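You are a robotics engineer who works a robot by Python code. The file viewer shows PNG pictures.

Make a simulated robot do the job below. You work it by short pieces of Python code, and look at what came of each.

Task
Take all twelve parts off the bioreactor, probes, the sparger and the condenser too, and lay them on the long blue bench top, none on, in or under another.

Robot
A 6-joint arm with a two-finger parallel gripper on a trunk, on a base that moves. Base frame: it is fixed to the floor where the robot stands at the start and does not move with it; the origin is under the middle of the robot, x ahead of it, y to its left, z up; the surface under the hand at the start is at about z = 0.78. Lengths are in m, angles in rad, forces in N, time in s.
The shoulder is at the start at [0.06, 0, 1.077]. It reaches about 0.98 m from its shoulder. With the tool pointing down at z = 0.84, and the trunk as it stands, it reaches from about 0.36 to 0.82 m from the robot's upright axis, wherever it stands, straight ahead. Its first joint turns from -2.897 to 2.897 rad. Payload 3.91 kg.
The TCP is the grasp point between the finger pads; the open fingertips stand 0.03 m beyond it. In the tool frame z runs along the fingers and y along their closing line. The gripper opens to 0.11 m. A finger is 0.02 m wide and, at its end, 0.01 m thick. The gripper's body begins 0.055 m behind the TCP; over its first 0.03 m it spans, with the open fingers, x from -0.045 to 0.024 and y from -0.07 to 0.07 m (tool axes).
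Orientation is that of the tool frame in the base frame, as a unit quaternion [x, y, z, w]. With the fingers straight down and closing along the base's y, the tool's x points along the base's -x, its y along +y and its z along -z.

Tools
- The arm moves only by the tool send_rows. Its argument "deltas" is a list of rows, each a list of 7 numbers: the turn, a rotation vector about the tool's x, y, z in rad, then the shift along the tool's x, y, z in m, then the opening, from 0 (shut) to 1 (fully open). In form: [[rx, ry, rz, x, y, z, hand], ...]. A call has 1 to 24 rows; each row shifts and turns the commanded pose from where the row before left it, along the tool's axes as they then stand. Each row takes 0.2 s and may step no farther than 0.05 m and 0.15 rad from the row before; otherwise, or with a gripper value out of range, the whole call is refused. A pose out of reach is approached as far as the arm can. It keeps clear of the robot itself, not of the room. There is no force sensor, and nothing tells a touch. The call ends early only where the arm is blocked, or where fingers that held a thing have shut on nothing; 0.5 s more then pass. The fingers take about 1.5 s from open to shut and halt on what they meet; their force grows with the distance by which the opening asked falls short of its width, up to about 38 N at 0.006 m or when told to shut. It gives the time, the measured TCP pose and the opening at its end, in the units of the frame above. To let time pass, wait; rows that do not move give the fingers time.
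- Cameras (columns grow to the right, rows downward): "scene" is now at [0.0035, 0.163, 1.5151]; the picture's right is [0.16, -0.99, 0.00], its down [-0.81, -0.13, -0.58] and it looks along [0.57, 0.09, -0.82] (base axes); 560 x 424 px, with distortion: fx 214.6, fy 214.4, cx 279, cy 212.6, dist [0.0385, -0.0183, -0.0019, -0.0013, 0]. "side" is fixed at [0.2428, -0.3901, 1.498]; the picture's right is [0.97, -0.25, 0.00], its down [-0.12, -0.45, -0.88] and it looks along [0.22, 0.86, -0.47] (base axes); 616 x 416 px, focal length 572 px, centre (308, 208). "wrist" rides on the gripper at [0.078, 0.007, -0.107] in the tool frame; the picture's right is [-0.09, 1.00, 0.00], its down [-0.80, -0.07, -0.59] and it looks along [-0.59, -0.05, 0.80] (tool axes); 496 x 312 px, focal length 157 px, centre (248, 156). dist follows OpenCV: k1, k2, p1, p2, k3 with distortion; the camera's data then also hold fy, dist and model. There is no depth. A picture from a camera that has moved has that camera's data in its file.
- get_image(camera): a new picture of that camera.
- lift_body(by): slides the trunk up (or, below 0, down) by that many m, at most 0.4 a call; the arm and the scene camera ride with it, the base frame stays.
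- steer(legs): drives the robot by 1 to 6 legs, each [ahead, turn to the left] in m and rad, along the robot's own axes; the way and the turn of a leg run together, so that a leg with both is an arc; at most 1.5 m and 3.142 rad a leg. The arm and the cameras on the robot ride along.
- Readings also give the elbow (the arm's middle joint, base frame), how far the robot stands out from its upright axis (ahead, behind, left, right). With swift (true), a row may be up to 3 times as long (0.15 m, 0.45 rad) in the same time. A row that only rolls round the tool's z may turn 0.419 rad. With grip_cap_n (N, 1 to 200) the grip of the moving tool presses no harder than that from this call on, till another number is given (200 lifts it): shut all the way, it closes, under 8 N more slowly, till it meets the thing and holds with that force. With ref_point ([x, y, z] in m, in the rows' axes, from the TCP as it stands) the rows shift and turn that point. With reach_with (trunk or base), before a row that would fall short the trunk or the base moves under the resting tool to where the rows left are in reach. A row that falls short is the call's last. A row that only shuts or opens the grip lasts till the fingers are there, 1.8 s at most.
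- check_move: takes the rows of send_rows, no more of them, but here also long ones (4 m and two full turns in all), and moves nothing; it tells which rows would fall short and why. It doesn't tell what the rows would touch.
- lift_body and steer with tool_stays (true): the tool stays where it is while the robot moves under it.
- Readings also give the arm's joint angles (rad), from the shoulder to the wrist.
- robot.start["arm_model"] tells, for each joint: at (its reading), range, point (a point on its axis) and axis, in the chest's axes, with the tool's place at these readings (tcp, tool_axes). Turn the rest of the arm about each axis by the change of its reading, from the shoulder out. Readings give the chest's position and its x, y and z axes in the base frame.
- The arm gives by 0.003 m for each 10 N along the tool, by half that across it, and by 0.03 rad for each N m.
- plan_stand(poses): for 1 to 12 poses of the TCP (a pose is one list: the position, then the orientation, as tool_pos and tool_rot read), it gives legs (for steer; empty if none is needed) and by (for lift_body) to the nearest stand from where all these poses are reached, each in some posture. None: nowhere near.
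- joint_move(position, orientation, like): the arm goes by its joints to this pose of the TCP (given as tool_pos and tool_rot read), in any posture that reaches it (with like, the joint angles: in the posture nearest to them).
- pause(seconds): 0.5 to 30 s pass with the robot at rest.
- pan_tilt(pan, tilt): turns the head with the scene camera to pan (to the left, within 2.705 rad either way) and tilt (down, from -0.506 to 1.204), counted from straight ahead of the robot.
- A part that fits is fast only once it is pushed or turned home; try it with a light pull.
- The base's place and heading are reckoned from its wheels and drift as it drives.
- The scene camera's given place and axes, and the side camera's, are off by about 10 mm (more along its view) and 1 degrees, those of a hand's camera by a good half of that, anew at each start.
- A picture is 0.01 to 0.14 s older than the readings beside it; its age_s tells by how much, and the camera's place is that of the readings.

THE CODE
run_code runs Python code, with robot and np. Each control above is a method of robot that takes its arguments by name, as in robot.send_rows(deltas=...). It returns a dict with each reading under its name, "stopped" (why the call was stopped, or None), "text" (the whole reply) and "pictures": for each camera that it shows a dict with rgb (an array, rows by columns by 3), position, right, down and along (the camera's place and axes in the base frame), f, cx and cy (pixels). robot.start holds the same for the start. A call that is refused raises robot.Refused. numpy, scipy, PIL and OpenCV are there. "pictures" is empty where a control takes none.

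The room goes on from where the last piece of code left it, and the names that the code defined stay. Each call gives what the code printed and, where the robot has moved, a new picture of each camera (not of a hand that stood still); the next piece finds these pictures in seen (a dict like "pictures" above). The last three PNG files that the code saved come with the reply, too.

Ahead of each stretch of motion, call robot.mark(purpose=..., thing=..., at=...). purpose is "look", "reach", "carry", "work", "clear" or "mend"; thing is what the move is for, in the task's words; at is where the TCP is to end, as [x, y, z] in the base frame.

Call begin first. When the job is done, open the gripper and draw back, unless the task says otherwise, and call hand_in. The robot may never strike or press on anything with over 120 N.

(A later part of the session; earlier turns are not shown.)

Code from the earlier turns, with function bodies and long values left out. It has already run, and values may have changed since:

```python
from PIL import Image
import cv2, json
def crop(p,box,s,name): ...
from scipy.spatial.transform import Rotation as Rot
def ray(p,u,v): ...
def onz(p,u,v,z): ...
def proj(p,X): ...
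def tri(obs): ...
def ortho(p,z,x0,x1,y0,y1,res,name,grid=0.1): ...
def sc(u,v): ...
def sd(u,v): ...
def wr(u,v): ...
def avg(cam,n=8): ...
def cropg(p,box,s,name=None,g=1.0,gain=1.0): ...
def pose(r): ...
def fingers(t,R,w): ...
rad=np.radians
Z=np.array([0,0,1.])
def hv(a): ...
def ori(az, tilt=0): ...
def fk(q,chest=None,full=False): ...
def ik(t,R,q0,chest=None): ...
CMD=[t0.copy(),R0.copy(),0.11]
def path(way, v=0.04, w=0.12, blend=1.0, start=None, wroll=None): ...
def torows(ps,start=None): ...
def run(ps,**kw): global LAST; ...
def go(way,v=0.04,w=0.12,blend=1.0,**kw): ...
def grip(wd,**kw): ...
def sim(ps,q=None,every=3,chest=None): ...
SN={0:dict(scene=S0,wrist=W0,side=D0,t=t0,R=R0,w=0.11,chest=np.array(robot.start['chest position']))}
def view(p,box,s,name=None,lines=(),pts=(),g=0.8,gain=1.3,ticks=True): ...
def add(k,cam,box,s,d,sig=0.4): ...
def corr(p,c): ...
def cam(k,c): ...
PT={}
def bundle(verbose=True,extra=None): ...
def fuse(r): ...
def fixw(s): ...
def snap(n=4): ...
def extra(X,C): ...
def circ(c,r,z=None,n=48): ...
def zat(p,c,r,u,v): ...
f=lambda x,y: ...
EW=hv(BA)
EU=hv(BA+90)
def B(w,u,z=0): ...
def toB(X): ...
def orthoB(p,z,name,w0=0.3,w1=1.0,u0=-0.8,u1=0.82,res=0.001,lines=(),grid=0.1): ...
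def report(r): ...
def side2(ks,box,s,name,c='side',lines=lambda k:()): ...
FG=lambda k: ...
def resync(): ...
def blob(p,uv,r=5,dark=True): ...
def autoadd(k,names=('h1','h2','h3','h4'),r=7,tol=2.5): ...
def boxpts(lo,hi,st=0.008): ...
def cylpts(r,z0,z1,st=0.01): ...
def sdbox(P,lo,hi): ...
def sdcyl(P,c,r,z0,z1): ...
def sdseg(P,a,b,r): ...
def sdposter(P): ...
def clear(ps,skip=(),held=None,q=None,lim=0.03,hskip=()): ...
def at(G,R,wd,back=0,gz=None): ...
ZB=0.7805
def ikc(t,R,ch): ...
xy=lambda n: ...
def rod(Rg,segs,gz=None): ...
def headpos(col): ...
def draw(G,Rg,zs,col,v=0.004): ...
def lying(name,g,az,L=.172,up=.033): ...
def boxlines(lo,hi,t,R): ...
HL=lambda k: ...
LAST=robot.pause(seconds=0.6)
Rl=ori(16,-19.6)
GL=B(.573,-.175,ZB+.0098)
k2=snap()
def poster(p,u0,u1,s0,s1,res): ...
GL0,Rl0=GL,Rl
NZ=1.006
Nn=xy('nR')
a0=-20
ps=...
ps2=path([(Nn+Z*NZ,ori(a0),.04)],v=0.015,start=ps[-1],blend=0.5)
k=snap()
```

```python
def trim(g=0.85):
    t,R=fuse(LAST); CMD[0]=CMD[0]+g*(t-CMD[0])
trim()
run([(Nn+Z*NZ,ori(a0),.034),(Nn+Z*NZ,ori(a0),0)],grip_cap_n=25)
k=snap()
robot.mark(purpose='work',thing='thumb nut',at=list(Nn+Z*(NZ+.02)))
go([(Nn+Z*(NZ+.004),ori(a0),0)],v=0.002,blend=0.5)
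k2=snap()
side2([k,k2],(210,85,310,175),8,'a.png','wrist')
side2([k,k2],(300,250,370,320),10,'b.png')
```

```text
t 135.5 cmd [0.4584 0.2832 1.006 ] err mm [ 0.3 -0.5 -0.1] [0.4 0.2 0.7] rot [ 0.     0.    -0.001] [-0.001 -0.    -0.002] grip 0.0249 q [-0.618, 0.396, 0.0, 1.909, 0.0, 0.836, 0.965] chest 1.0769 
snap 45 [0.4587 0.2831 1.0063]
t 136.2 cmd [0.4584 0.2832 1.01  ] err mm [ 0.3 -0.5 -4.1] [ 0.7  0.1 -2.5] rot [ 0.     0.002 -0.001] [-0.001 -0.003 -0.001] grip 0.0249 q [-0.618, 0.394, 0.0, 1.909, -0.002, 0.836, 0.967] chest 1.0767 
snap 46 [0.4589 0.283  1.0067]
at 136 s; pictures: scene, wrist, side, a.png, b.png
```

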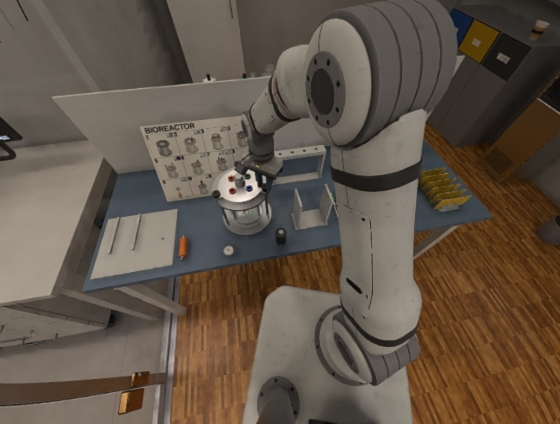

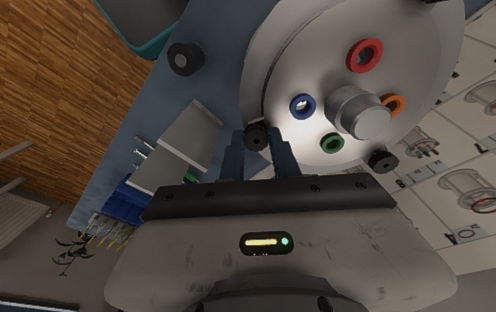

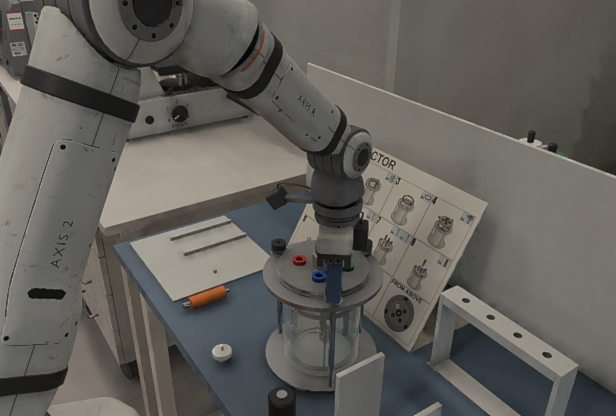

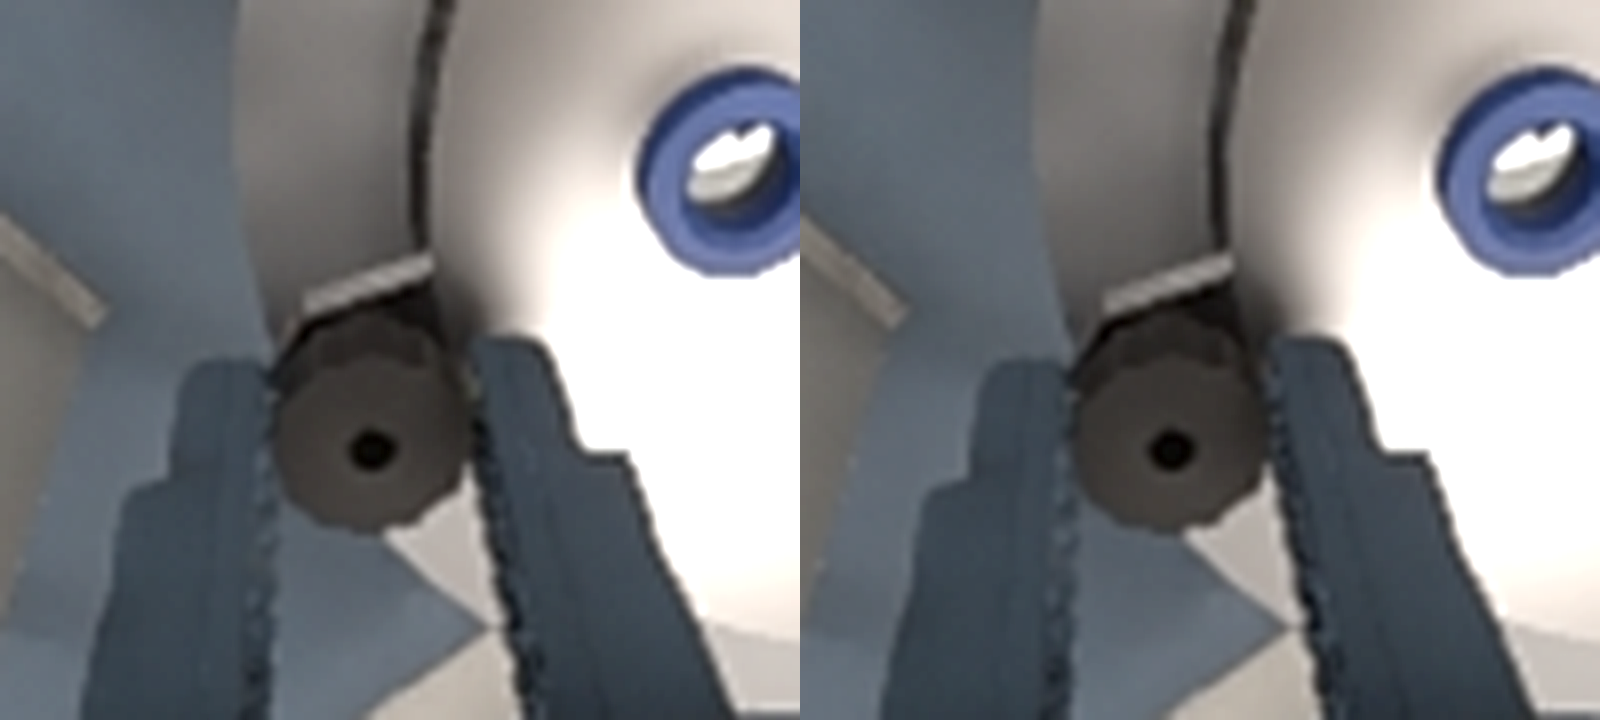

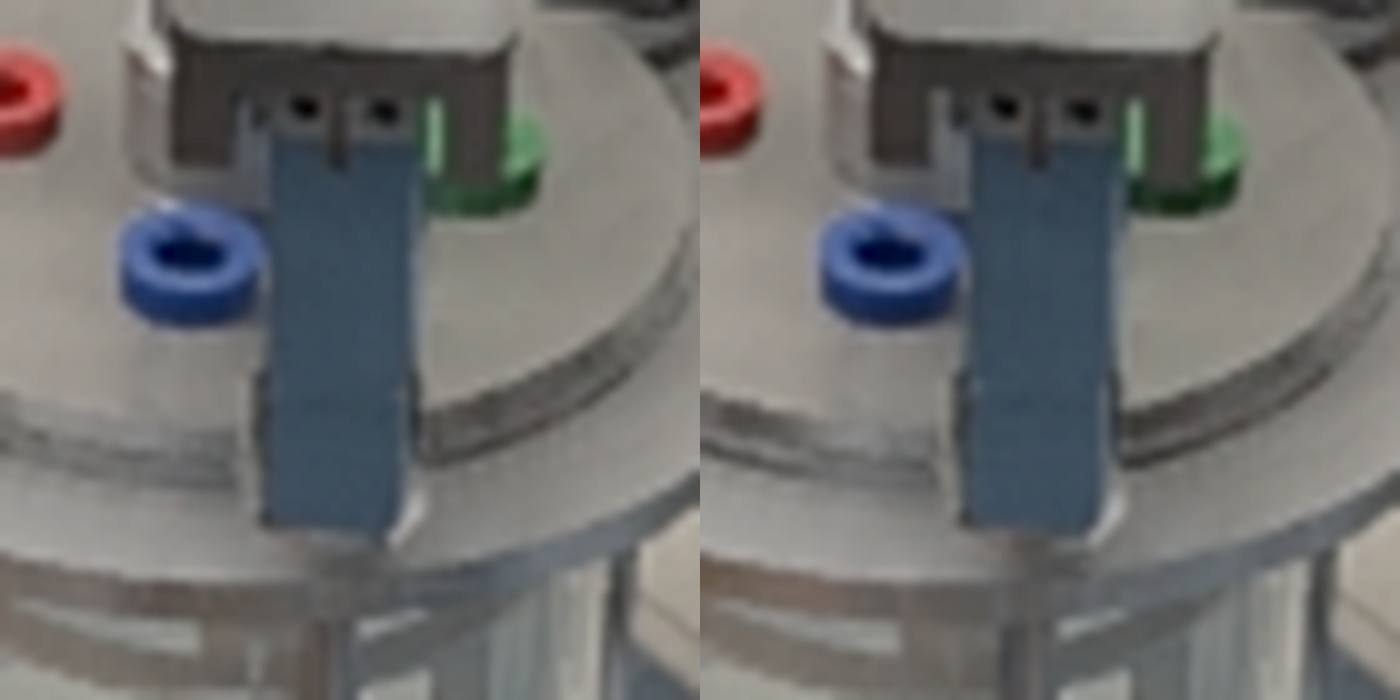

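```python
def turn(Nn,a_from,a_to,z0,z1,wd=0,step=0.25):
    n=max(2,int(np.ceil(abs(rad(a_to-a_from))/step))+1); ws=np.ones(n); ws[0]=ws[-1]=.5; s=np.cumsum(ws)/ws.sum()
    return [(Nn+Z*(z0+(z1-z0)*x),ori(a_from+(a_to-a_from)*x),wd) for x in s]
def torows(ps,start=None):
    t,R,_=start or CMD; rows=[]
    for a,B_,wd in ps:
        rows.append([0.0 if abs(x)<1e-9 else float(x) for x in np.r_[Rot.from_matrix(R.T@B_).as_rotvec(),R.T@(a-t),np.clip(wd/0.11,0,1)]]); t,R=a,B_
    return rows
ps=turn(Nn,a0,a0+100,NZ+.004,NZ+.004,step=0.2)
run(ps)
k=snap()
side2([k2,k],(210,85,310,175),8,'a.png','wrist')
side2([k2,k],(300,250,370,320),10,'b.png')
```

```text
t 138.6 cmd [0.4584 0.2832 1.01  ] err mm [ 0.2  0.8 -5.2] [-1.1  0.4 -4.2] rot [ 0.004 -0.002 -0.   ] [0.003 0.    0.   ] grip 0.0249 q [-0.621, 0.393, 0.0, 1.913, -0.003, 0.834, -0.773] chest 1.0757 
snap 47 [0.4579 0.2838 1.0053]
at 139 s; pictures: scene, wrist, side, a.png, b.png
```

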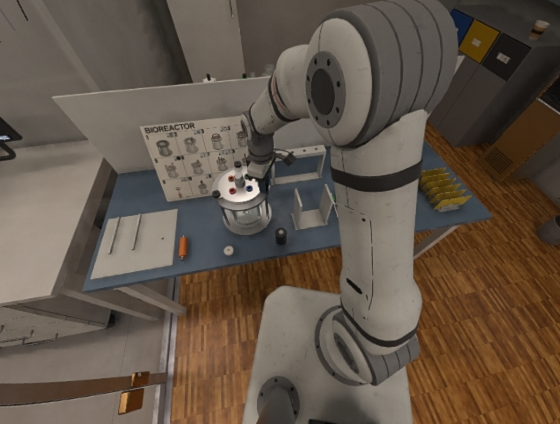

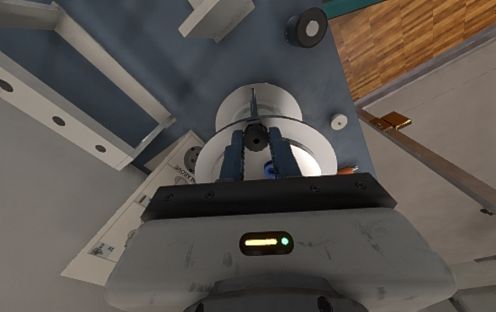

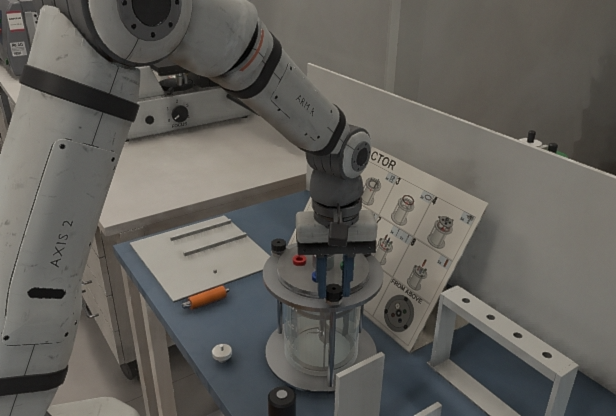

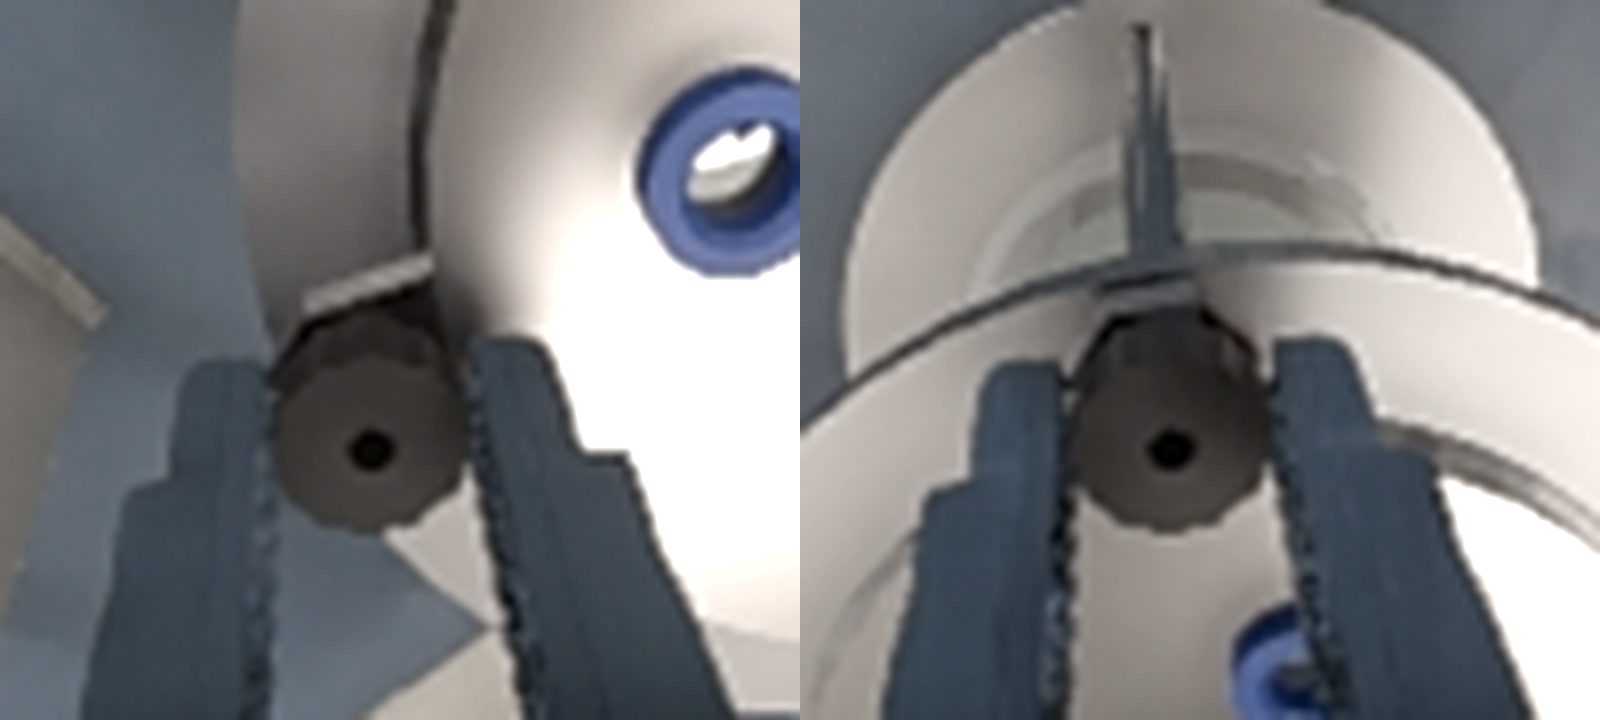

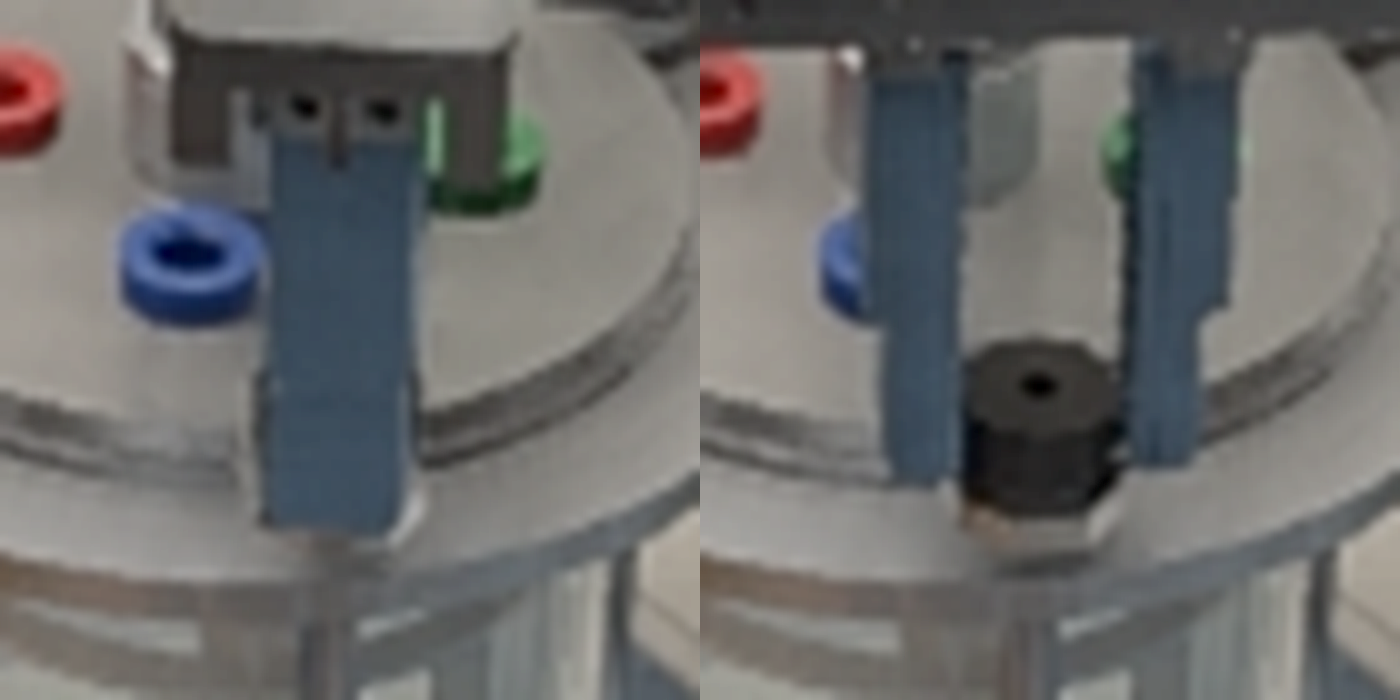

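```python
run(turn(Nn,80,200,NZ+.004,NZ+.004,step=0.25))
print(LAST['text'])
k2=snap()
side2([k,k2],(210,85,310,175),8,'a.png','wrist')
side2([k,k2],(300,250,370,320),10,'b.png')
```

```text
t 140.9 cmd [0.4584 0.2832 1.01  ] err mm [-0.3 -0.5 -3.5] [-1.9  0.2 -4.2] rot [-0.002 -0.002 -0.001] [ 0.001 -0.003 -0.003] grip 0.0249 q [-0.62, 0.393, 0.0, 1.913, 0.002, 0.838, -2.875] chest 1.0757 
time: 140.9
tool_pos: [0.4581, 0.2827, 1.0065]
tool_rot: [0.985, 0.174, -0.001, 0.001]
grip_width: 0.0249
joint angles: [-0.62, 0.393, 0.0, 1.913, 0.002, 0.838, -2.875]
elbow: [0.2131, 0.1089, 1.4297]
joints allow a turn about the tool's z of: [5.76, 0.0]
trunk travel left (down, up): [-0.502, 0.108]
robot x, y, heading: [0.006, 0.003, -0.003]
stands out: [0.559, 0.26, 0.344, 0.263]
chest position: [0.0002, -0.0003, 1.0757]
chest axes: [[1.0, 0.0, -0.0005], [0.0, 1.0, 0.0001], [0.0005, -0.0001, 1.0]]
head pan, tilt: [0.161, 0.958]
snap 48 [0.4573 0.2831 1.0061]
at 141 s; pictures: scene, wrist, side, a.png, b.png
```

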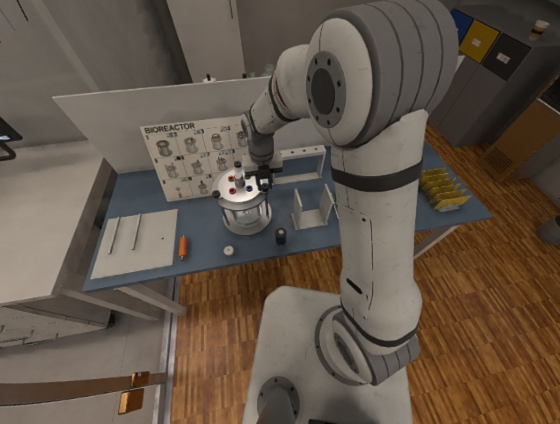

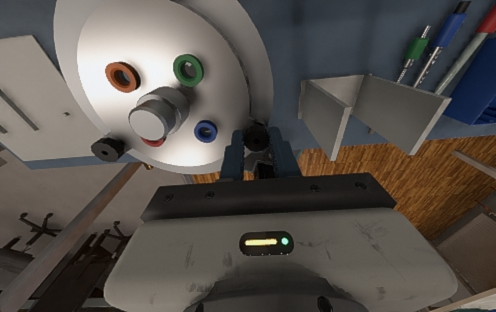

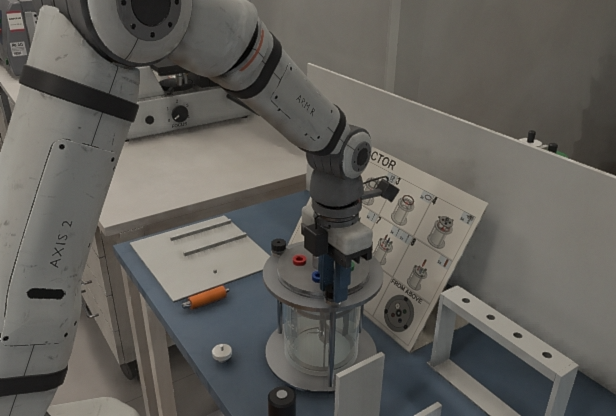

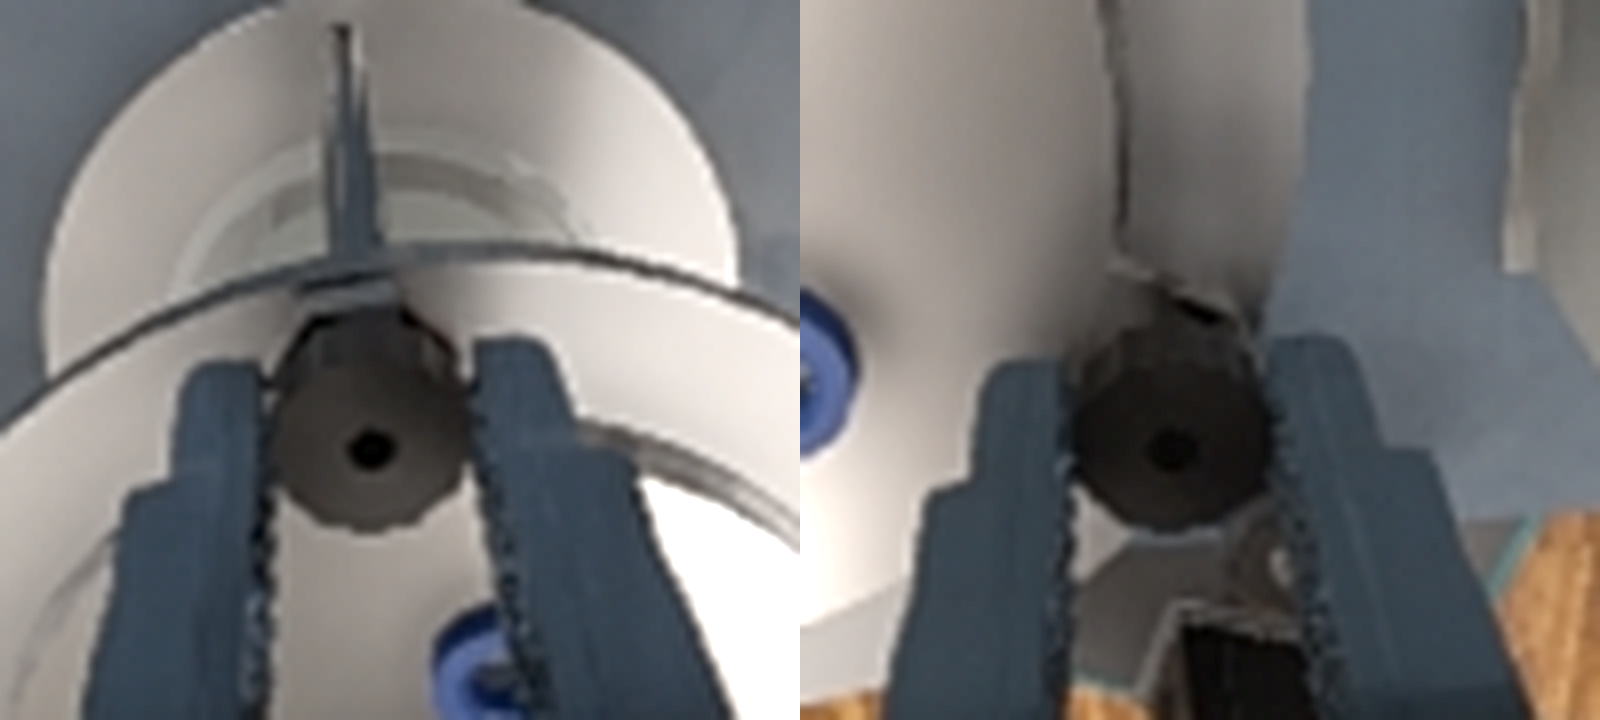

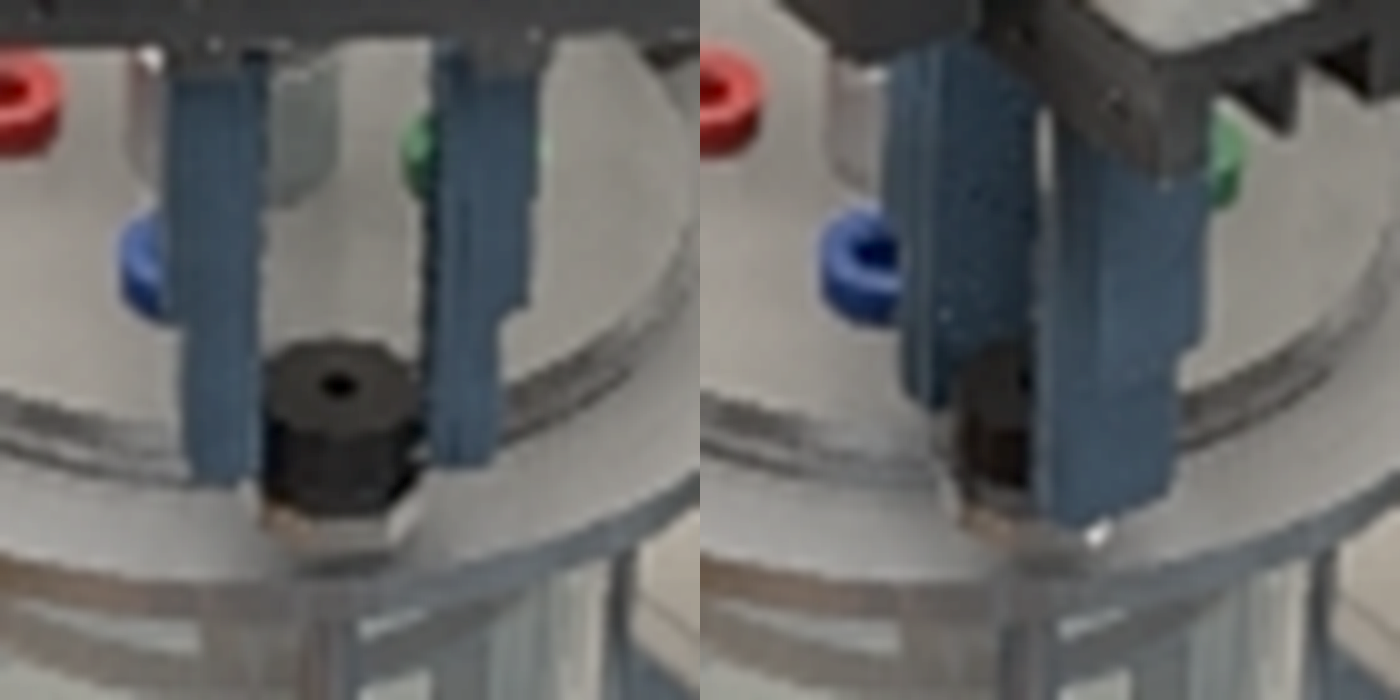

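```python
run([(Nn+Z*(NZ+.001),ori(200),0),(Nn+Z*(NZ+.001),ori(200),.036)]+turn(Nn,200,-126,NZ+.001,NZ+.001,.036,step=0.4))
k=snap(8)
def holev(kk,n):
    return blob(SN[kk]['side'],proj(cam(kk,'side'),PT[n]),3)
for kk in (0,1,16,27,47,k): print(kk,holev(kk,'nR'))
side2([27,47,k],(315,270,355,315),14,'b.png')
view(cam(k,'wrist'),(210,85,310,175),8,'a.png',FG(k)+[circ(PT['nR'],.0125)])
```

```text
t 145.0 cmd [0.4584 0.2832 1.007 ] err mm [-0.3  0.6  1. ] [ 0.1 -0.2 -0.2] rot [ 0.005 -0.002  0.007] [0.004 0.    0.005] grip 0.036 q [-0.616, 0.394, 0.0, 1.908, 0.005, 0.841, 2.817] chest 1.0757 
snap 49 [0.4583 0.2834 1.0074]
0 [333.9513 288.6364]
1 [333.9223 288.6025]
16 [333.9812 288.6062]
27 [333.9414 288.6531]
47 [333.85   288.7083]
49 [333.9457 288.3261]
at 145 s; pictures: scene, wrist, side, b.png, a.png
```

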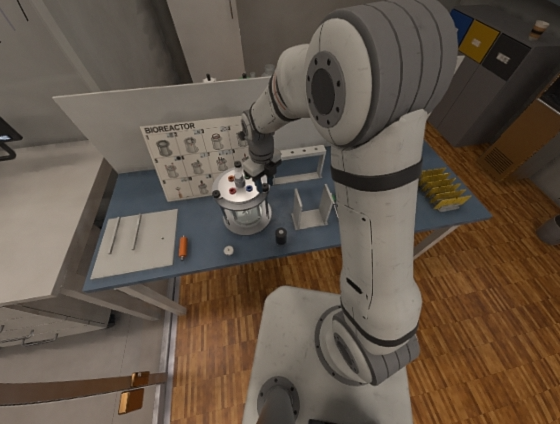

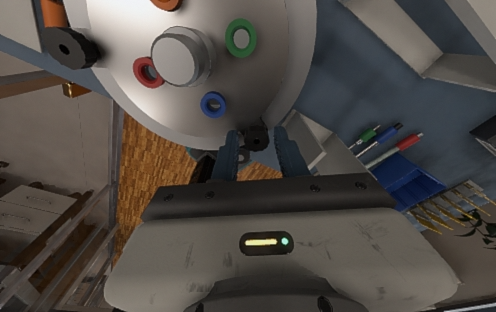

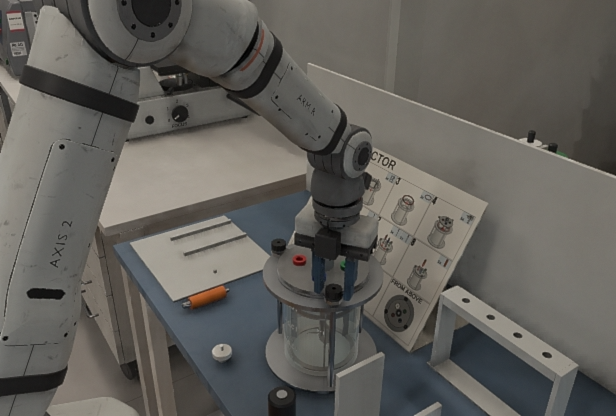

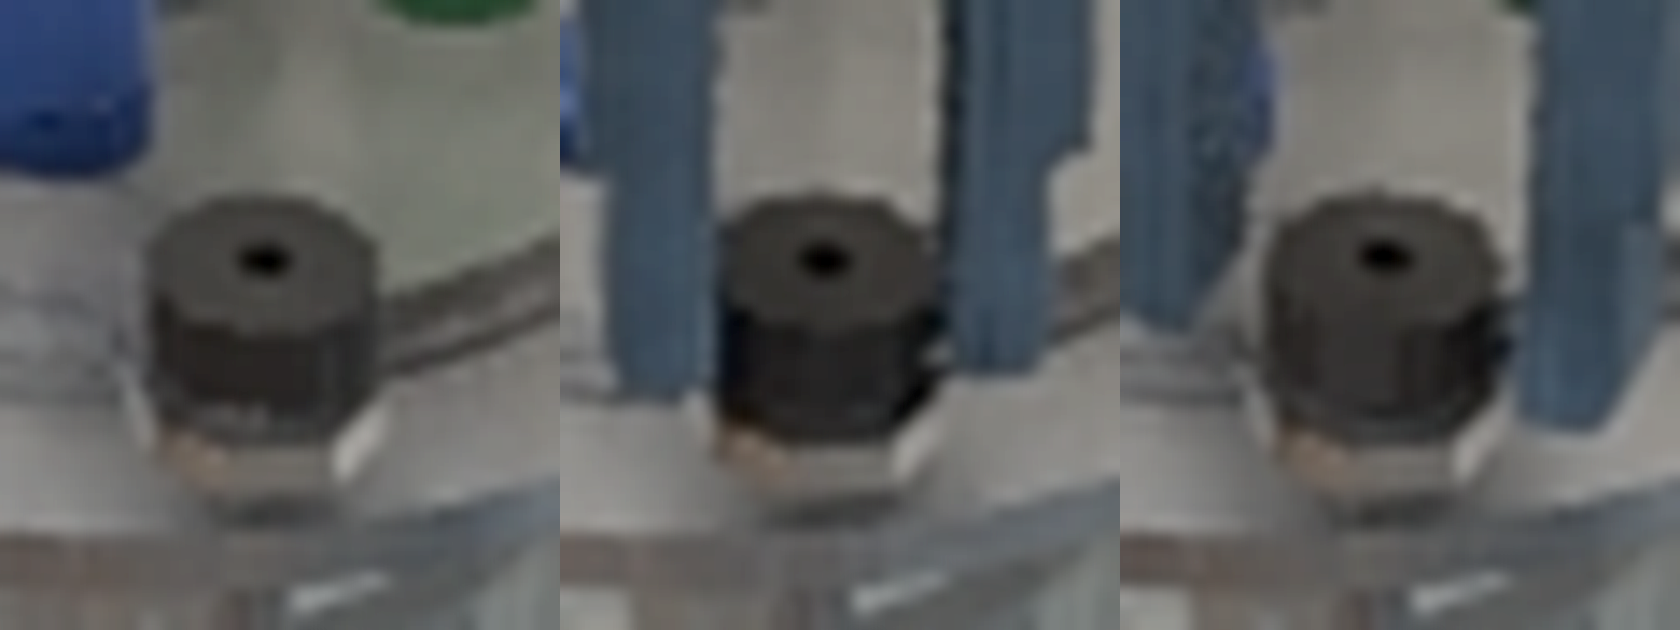

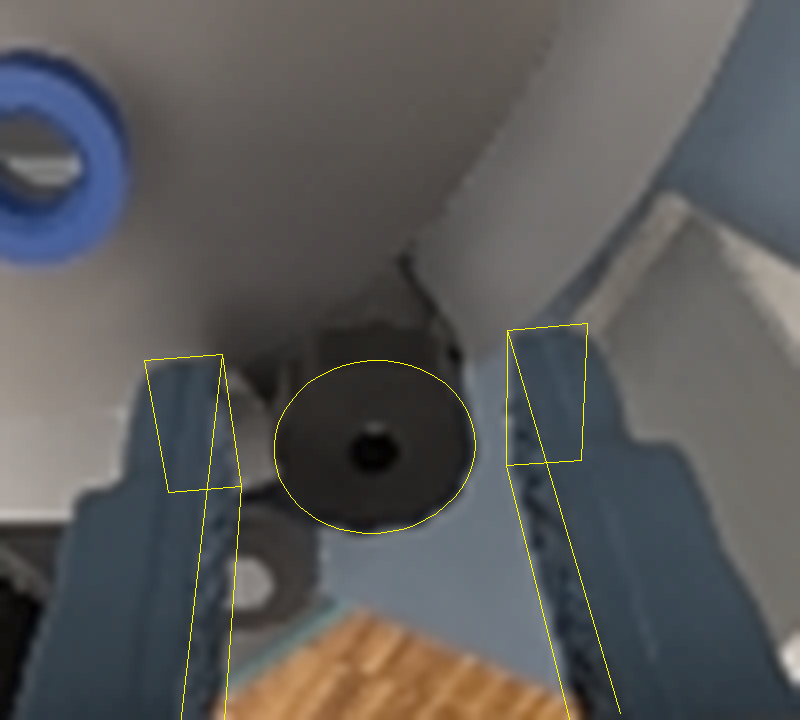

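```python
def stroke(Nn,angs,zg,pre=0.0035,step=0.3):
    grip(0); z=CMD[0][2]; e0=fuse(LAST)[0][2]-z
    for i in range(1,len(angs)):
        z1=zg+pre+(angs[i]-angs[0])/360*.001
        ps=turn(Nn,angs[i-1],angs[i],z1,z1,0,step)
        ps=[(Nn+Z*z1,ori(angs[i-1]+4),0)]+turn(Nn,angs[i-1]+4,angs[i],z1,z1,0,step)
        run(ps); e=fuse(LAST)[0][2]-z1-e0; print('   at',angs[i],'lag mm %.1f'%(e*1e3))
        if e>-0.0015: return True,angs[i]
    return False,angs[-1]
free,a=stroke(Nn,[-126,40,200],NZ+.001)
k2=snap()
side2([k,k2],(210,85,310,175),8,'a.png','wrist')
side2([k,k2],(300,250,370,320),10,'b.png')
```

```text
t 146.4 cmd [0.4584 0.2832 1.007 ] err mm [-0.2  0.5 -0.2] [-0.2 -0.5 -0.5] rot [ 0.005 -0.002 -0.003] [ 0.004 -0.001 -0.002] grip 0.0248 q [-0.616, 0.394, 0.0, 1.909, 0.005, 0.841, 2.81] chest 1.0757 
t 149.2 cmd [0.4584 0.2832 1.011 ] err mm [ 0.1  1.1 -4.5] [-1.3  0.3 -4.2] rot [ 0.002  0.007 -0.002] [ 0.002  0.006 -0.002] grip 0.0248 q [-0.621, 0.394, 0.0, 1.908, -0.003, 0.845, -0.077] chest 1.0757 
   at 40 lag mm -4.0
t 151.9 cmd [0.4584 0.2832 1.0114] err mm [-1.7  0.6 -3.1] [-0.6  0.4 -3.4] rot [ 0.001 -0.004 -0.003] [-0.001  0.001 -0.003] grip 0.0248 q [-0.62, 0.391, 0.0, 1.909, -0.002, 0.841, -2.873] chest 1.0757 
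   at 200 lag mm -2.9
snap 50 [0.4573 0.2837 1.0081]
at 152 s; pictures: scene, wrist, side, a.png, b.png
```

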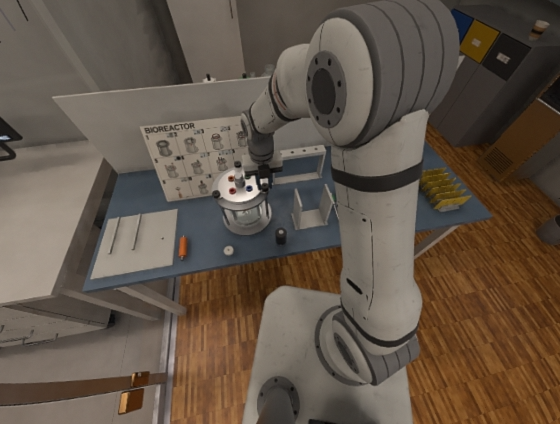

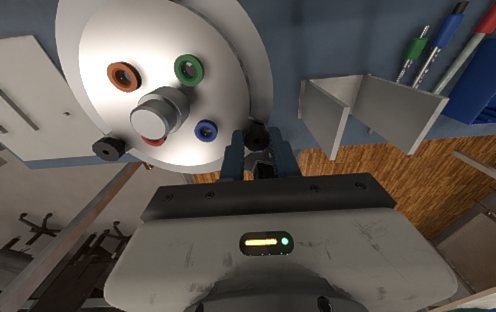

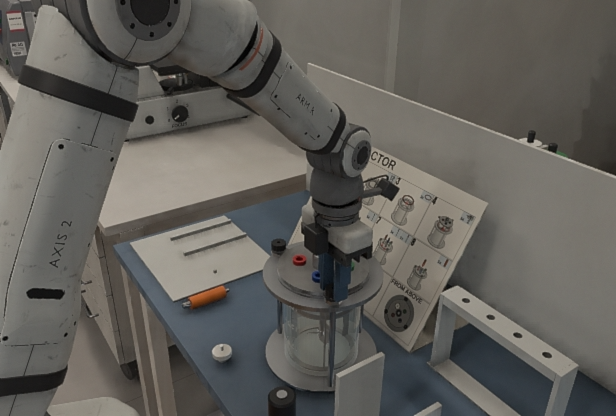

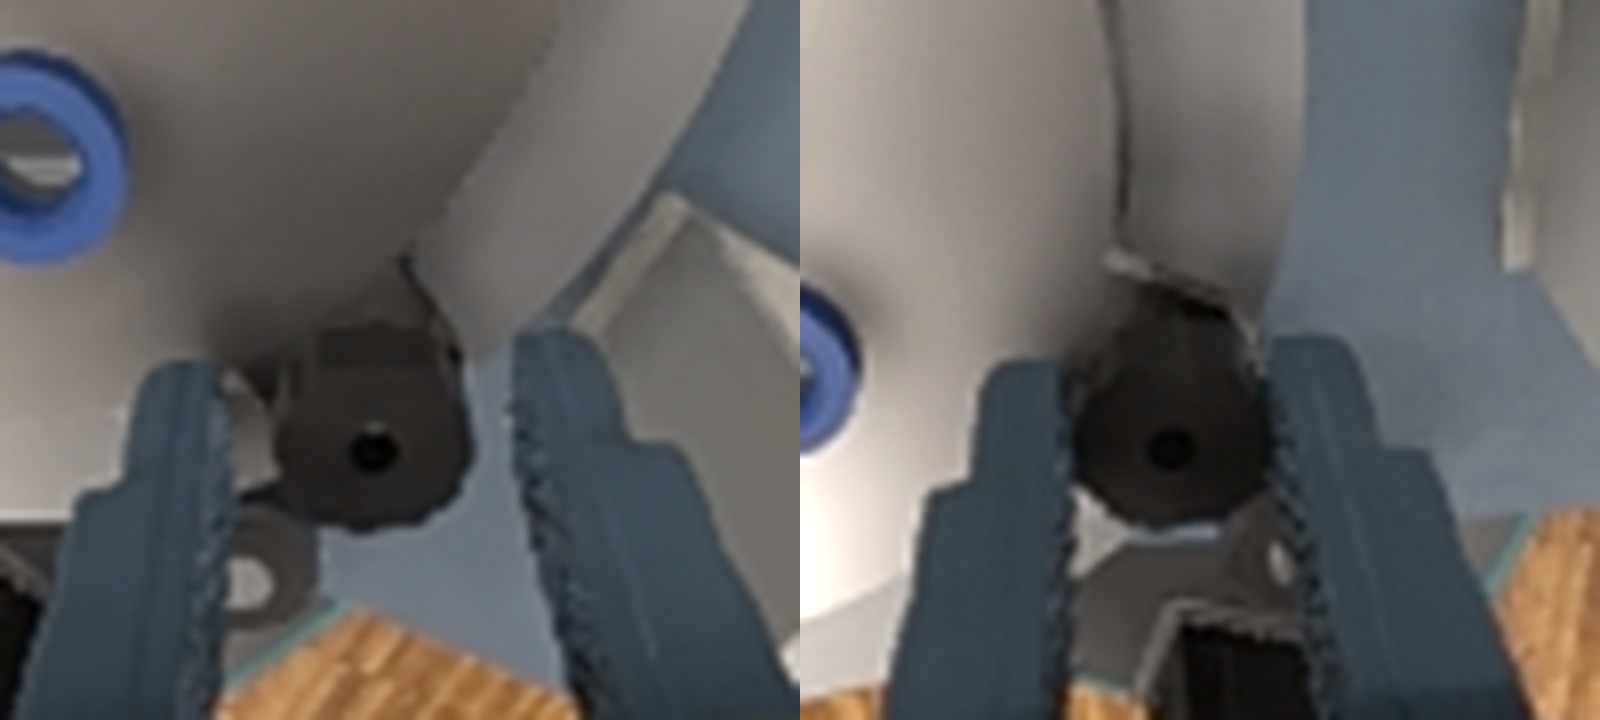

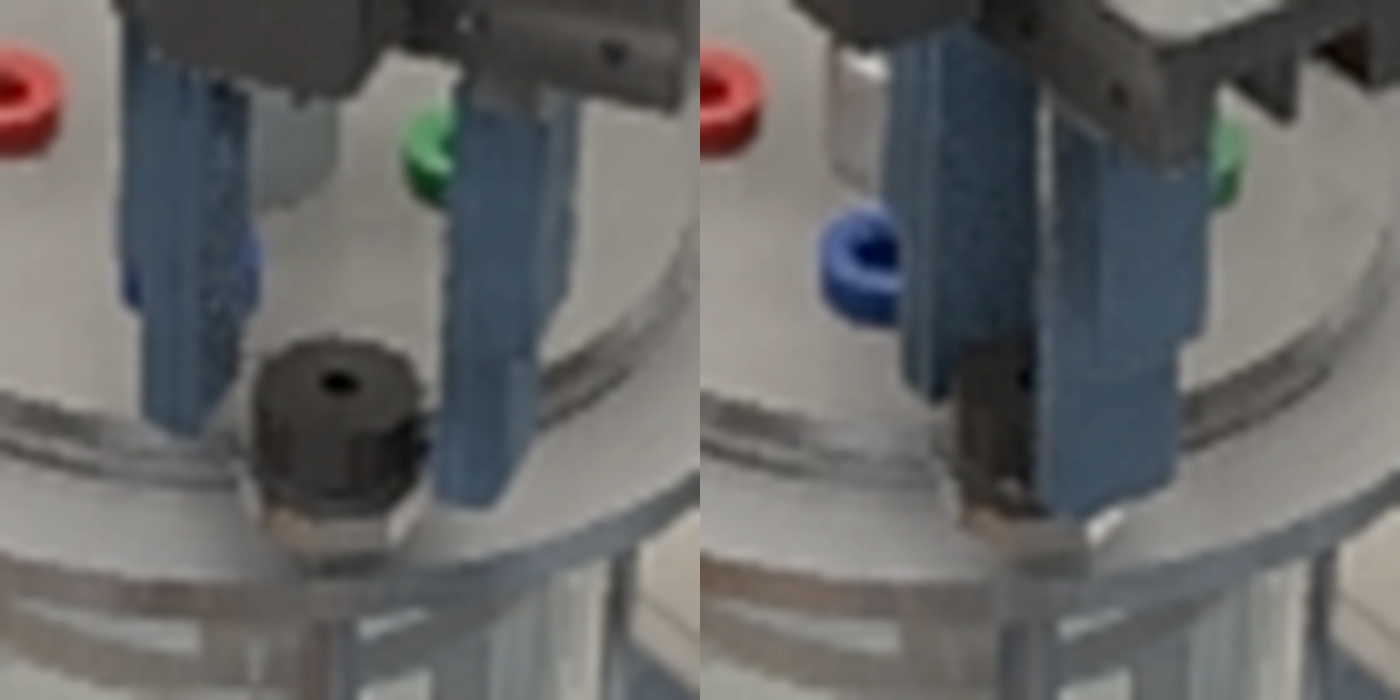

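```python
def rewind(Nn,a_from,a_to,z):
    run([(Nn+Z*z,ori(a_from),0),(Nn+Z*z,ori(a_from),.034)]+turn(Nn,a_from,a_to,z,z,.034,step=0.4))
rewind(Nn,200,-126,NZ+.0018)
k=snap(); print(holev(k,'nR'))
free,a=stroke(Nn,[-126,80,200],NZ+.0018)
k2=snap()
side2([k,k2],(210,85,310,175),8,'a.png','wrist')
side2([k,k2],(300,250,370,320),10,'b.png')
```

```text
t 156.8 cmd [0.4584 0.2832 1.0078] err mm [-0.2  2.2 -0.9] [ 0.2  1.7 -0.8] rot [ 0.002 -0.004 -0.   ] [ 0.002 -0.001 -0.001] grip 0.0339 q [-0.62, 0.396, 0.0, 1.904, 0.002, 0.843, 2.817] chest 1.0757 
snap 51 [0.4584 0.2852 1.007 ]
[333.8108 287.9459]
t 157.7 cmd [0.4584 0.2832 1.0078] err mm [0.4 1.5 0.5] [0.6 2.  0.2] rot [ 0.001 -0.002 -0.   ] [ 0.001  0.003 -0.001] grip 0.0237 q [-0.62, 0.394, 0.0, 1.904, 0.002, 0.841, 2.817] chest 1.0757 
t 160.9 cmd [0.4584 0.2832 1.0119] err mm [-1.2 -0.9 -3.4] [-0.8 -1.2 -3.9] rot [-0.002  0.006 -0.006] [-0.001  0.005 -0.004] grip 0.0234 q [-0.618, 0.391, 0.0, 1.909, -0.003, 0.846, -0.78] chest 1.0757 
   at 80 lag mm -4.0
t 163.1 cmd [0.4584 0.2832 1.0122] err mm [ 1.3  1.1 -3.5] [ 0.5  0.9 -3.7] rot [-0.004  0.001 -0.003] [-0.002  0.    -0.004] grip 0.0234 q [-0.62, 0.393, 0.0, 1.904, -0.003, 0.845, -2.873] chest 1.0757 
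   at 200 lag mm -4.0
snap 52 [0.4593 0.2842 1.0086]
at 163 s; pictures: scene, wrist, side, a.png, b.png
```

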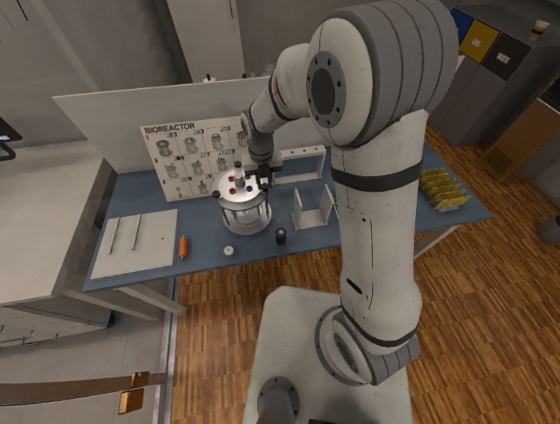

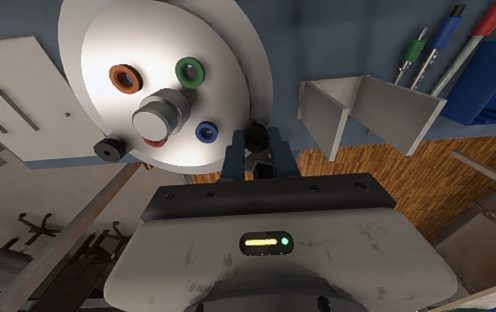

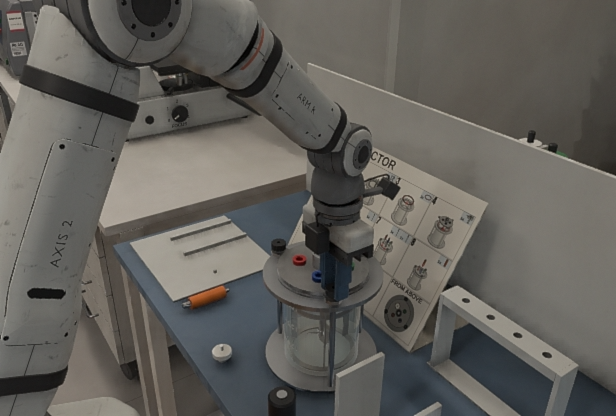

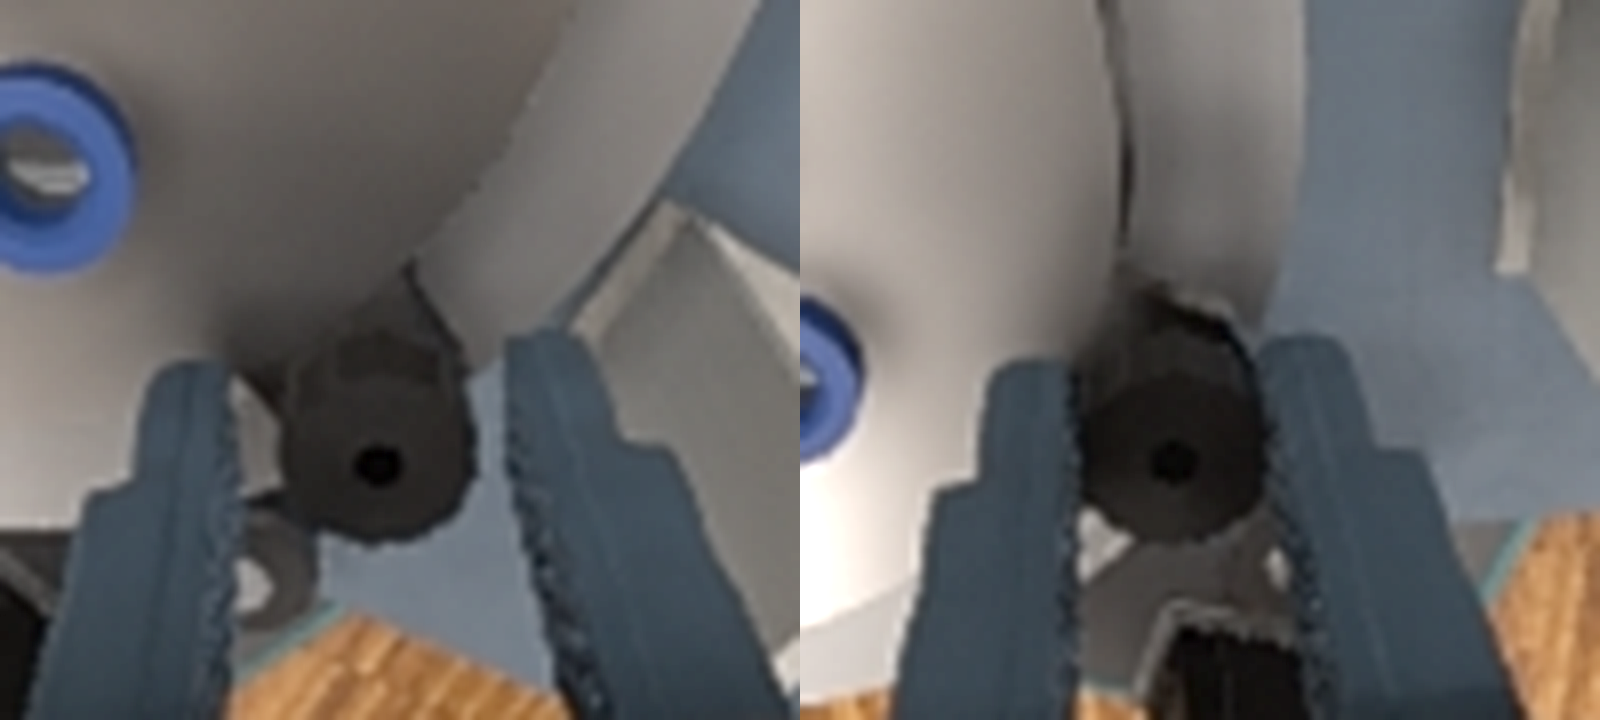

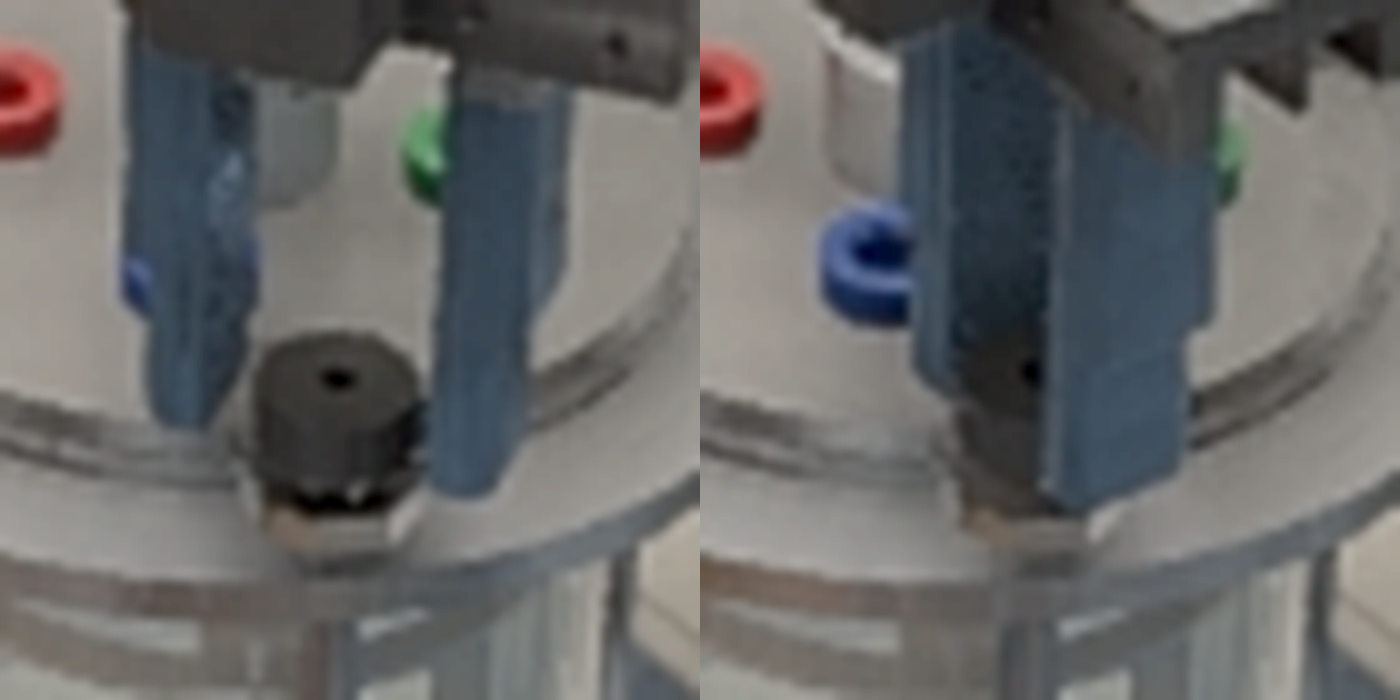

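```python
def stroke(Nn,angs,zg,pre=0.003,step=0.3):
    e=fuse(LAST)[0]-CMD[0]
    if np.hypot(*e[:2])>0.0012:
        CMD[0]=CMD[0]+0.6*e*[1,1,0]; run([(Nn+Z*zg,CMD[1],.03),(Nn+Z*zg,CMD[1],0)])
    else: grip(0)
    z=CMD[0][2]; e0=0.5*(fuse(LAST)[0][2]-z+e[2])
    for i in range(1,len(angs)):
        z1=zg+pre+(angs[i]-angs[0])/360*.001
        ps=[(Nn+Z*z1,ori(angs[i-1]+4),0)]+turn(Nn,angs[i-1]+4,angs[i],z1,z1,0,step)
        run(ps); e=fuse(LAST)[0][2]-z1-e0; print('   at',angs[i],'lag mm %.1f'%(e*1e3))
        if e>-0.0018: return True,angs[i]
    return False,angs[-1]
tot=872
for it in range(2):
    zg=NZ+tot/360*.001
    rewind(Nn,200,-126,zg)
    k=snap(); print(tot,blob(SN[k]['side'],proj(cam(k,'side'),PT['nR']+Z*tot/360*.001),3))
    free,a=stroke(Nn,[-126,40,200],zg); tot+=a+126
    k2=snap()
    if free: break
print(free,a,tot)
side2([k,k2],(210,85,310,175),8,'a.png','wrist')
side2([k,k2],(300,250,370,320),10,'b.png')
```

```text
t 167.3 cmd [0.4584 0.2832 1.0084] err mm [-0.3  1.3 -1. ] [-0.4  1.3 -1. ] rot [ 0.002 -0.004  0.002] [ 0.002 -0.001  0.001] grip 0.0342 q [-0.62, 0.394, 0.0, 1.906, 0.002, 0.843, 2.819] chest 1.0757 
snap 53 [0.4581 0.2845 1.0074]
872 [333.8963 287.2926]
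t 168.5 cmd [0.4584 0.2832 1.0084] err mm [-0.6 -1.1 -0.3] [-0.6 -0.5 -1. ] rot [ 0.002 -0.004  0.002] [ 0.001 -0.003  0.003] grip 0.0241 q [-0.618, 0.393, 0.0, 1.909, 0.0, 0.843, 2.82] chest 1.0761 
t 171.4 cmd [0.4584 0.2832 1.0119] err mm [ 0.6  1.  -3.3] [-0.9 -0.1 -2.8] rot [ 0.003 -0.001 -0.004] [ 0.002 -0.001 -0.004] grip 0.0242 q [-0.62, 0.389, 0.0, 1.911, -0.003, 0.84, -0.08] chest 1.0764 
   at 40 lag mm -2.2
t 174.2 cmd [0.4584 0.2832 1.0123] err mm [-0.9  0.5 -3.5] [ 0.1 -0.  -2.1] rot [-0.003 -0.005 -0.007] [-0.001 -0.003 -0.005] grip 0.0236 q [-0.618, 0.391, 0.0, 1.904, 0.0, 0.85, -2.878] chest 1.0764 
   at 200 lag mm -2.0
snap 54 [0.458  0.2835 1.0095]
t 178.5 cmd [0.4584 0.2832 1.0093] err mm [-0.9 -0.7 -1.3] [ 0.2 -0.5 -0.4] rot [ 0.004  0.    -0.   ] [ 0.003 -0.002 -0.001] grip 0.0346 q [-0.616, 0.393, 0.0, 1.906, 0.003, 0.846, 2.812] chest 1.0767 
snap 55 [0.458  0.2826 1.0084]
1198 [333.7812 286.9185]
t 179.6 cmd [0.4584 0.2832 1.0093] err mm [-0.1  0.4 -1. ] [ 0.3 -0.5 -0.4] rot [0.004 0.002 0.002] [0.002 0.002 0.   ] grip 0.0244 q [-0.616, 0.391, 0.0, 1.909, 0.003, 0.84, 2.813] chest 1.0767 
t 182.3 cmd [0.4584 0.2832 1.0128] err mm [-0.4  0.2 -4. ] [-1.2 -0.  -3.9] rot [0.002 0.005 0.   ] [ 0.001  0.008 -0.002] grip 0.0244 q [-0.62, 0.393, 0.0, 1.906, -0.002, 0.85, -0.079] chest 1.0767 
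   at 40 lag mm -3.2
t 185.0 cmd [0.4584 0.2832 1.0132] err mm [-0.6  0.5 -1.1] [-0.4  0.5 -0.9] rot [-0.     0.002 -0.003] [-0.001  0.002 -0.005] grip 0.0245 q [-0.62, 0.386, 0.0, 1.906, -0.002, 0.848, -2.875] chest 1.0767 
   at 200 lag mm -0.2
snap 56 [0.4579 0.2837 1.0122]
True 200 1524
at 185 s; pictures: scene, wrist, side, a.png, b.png
```

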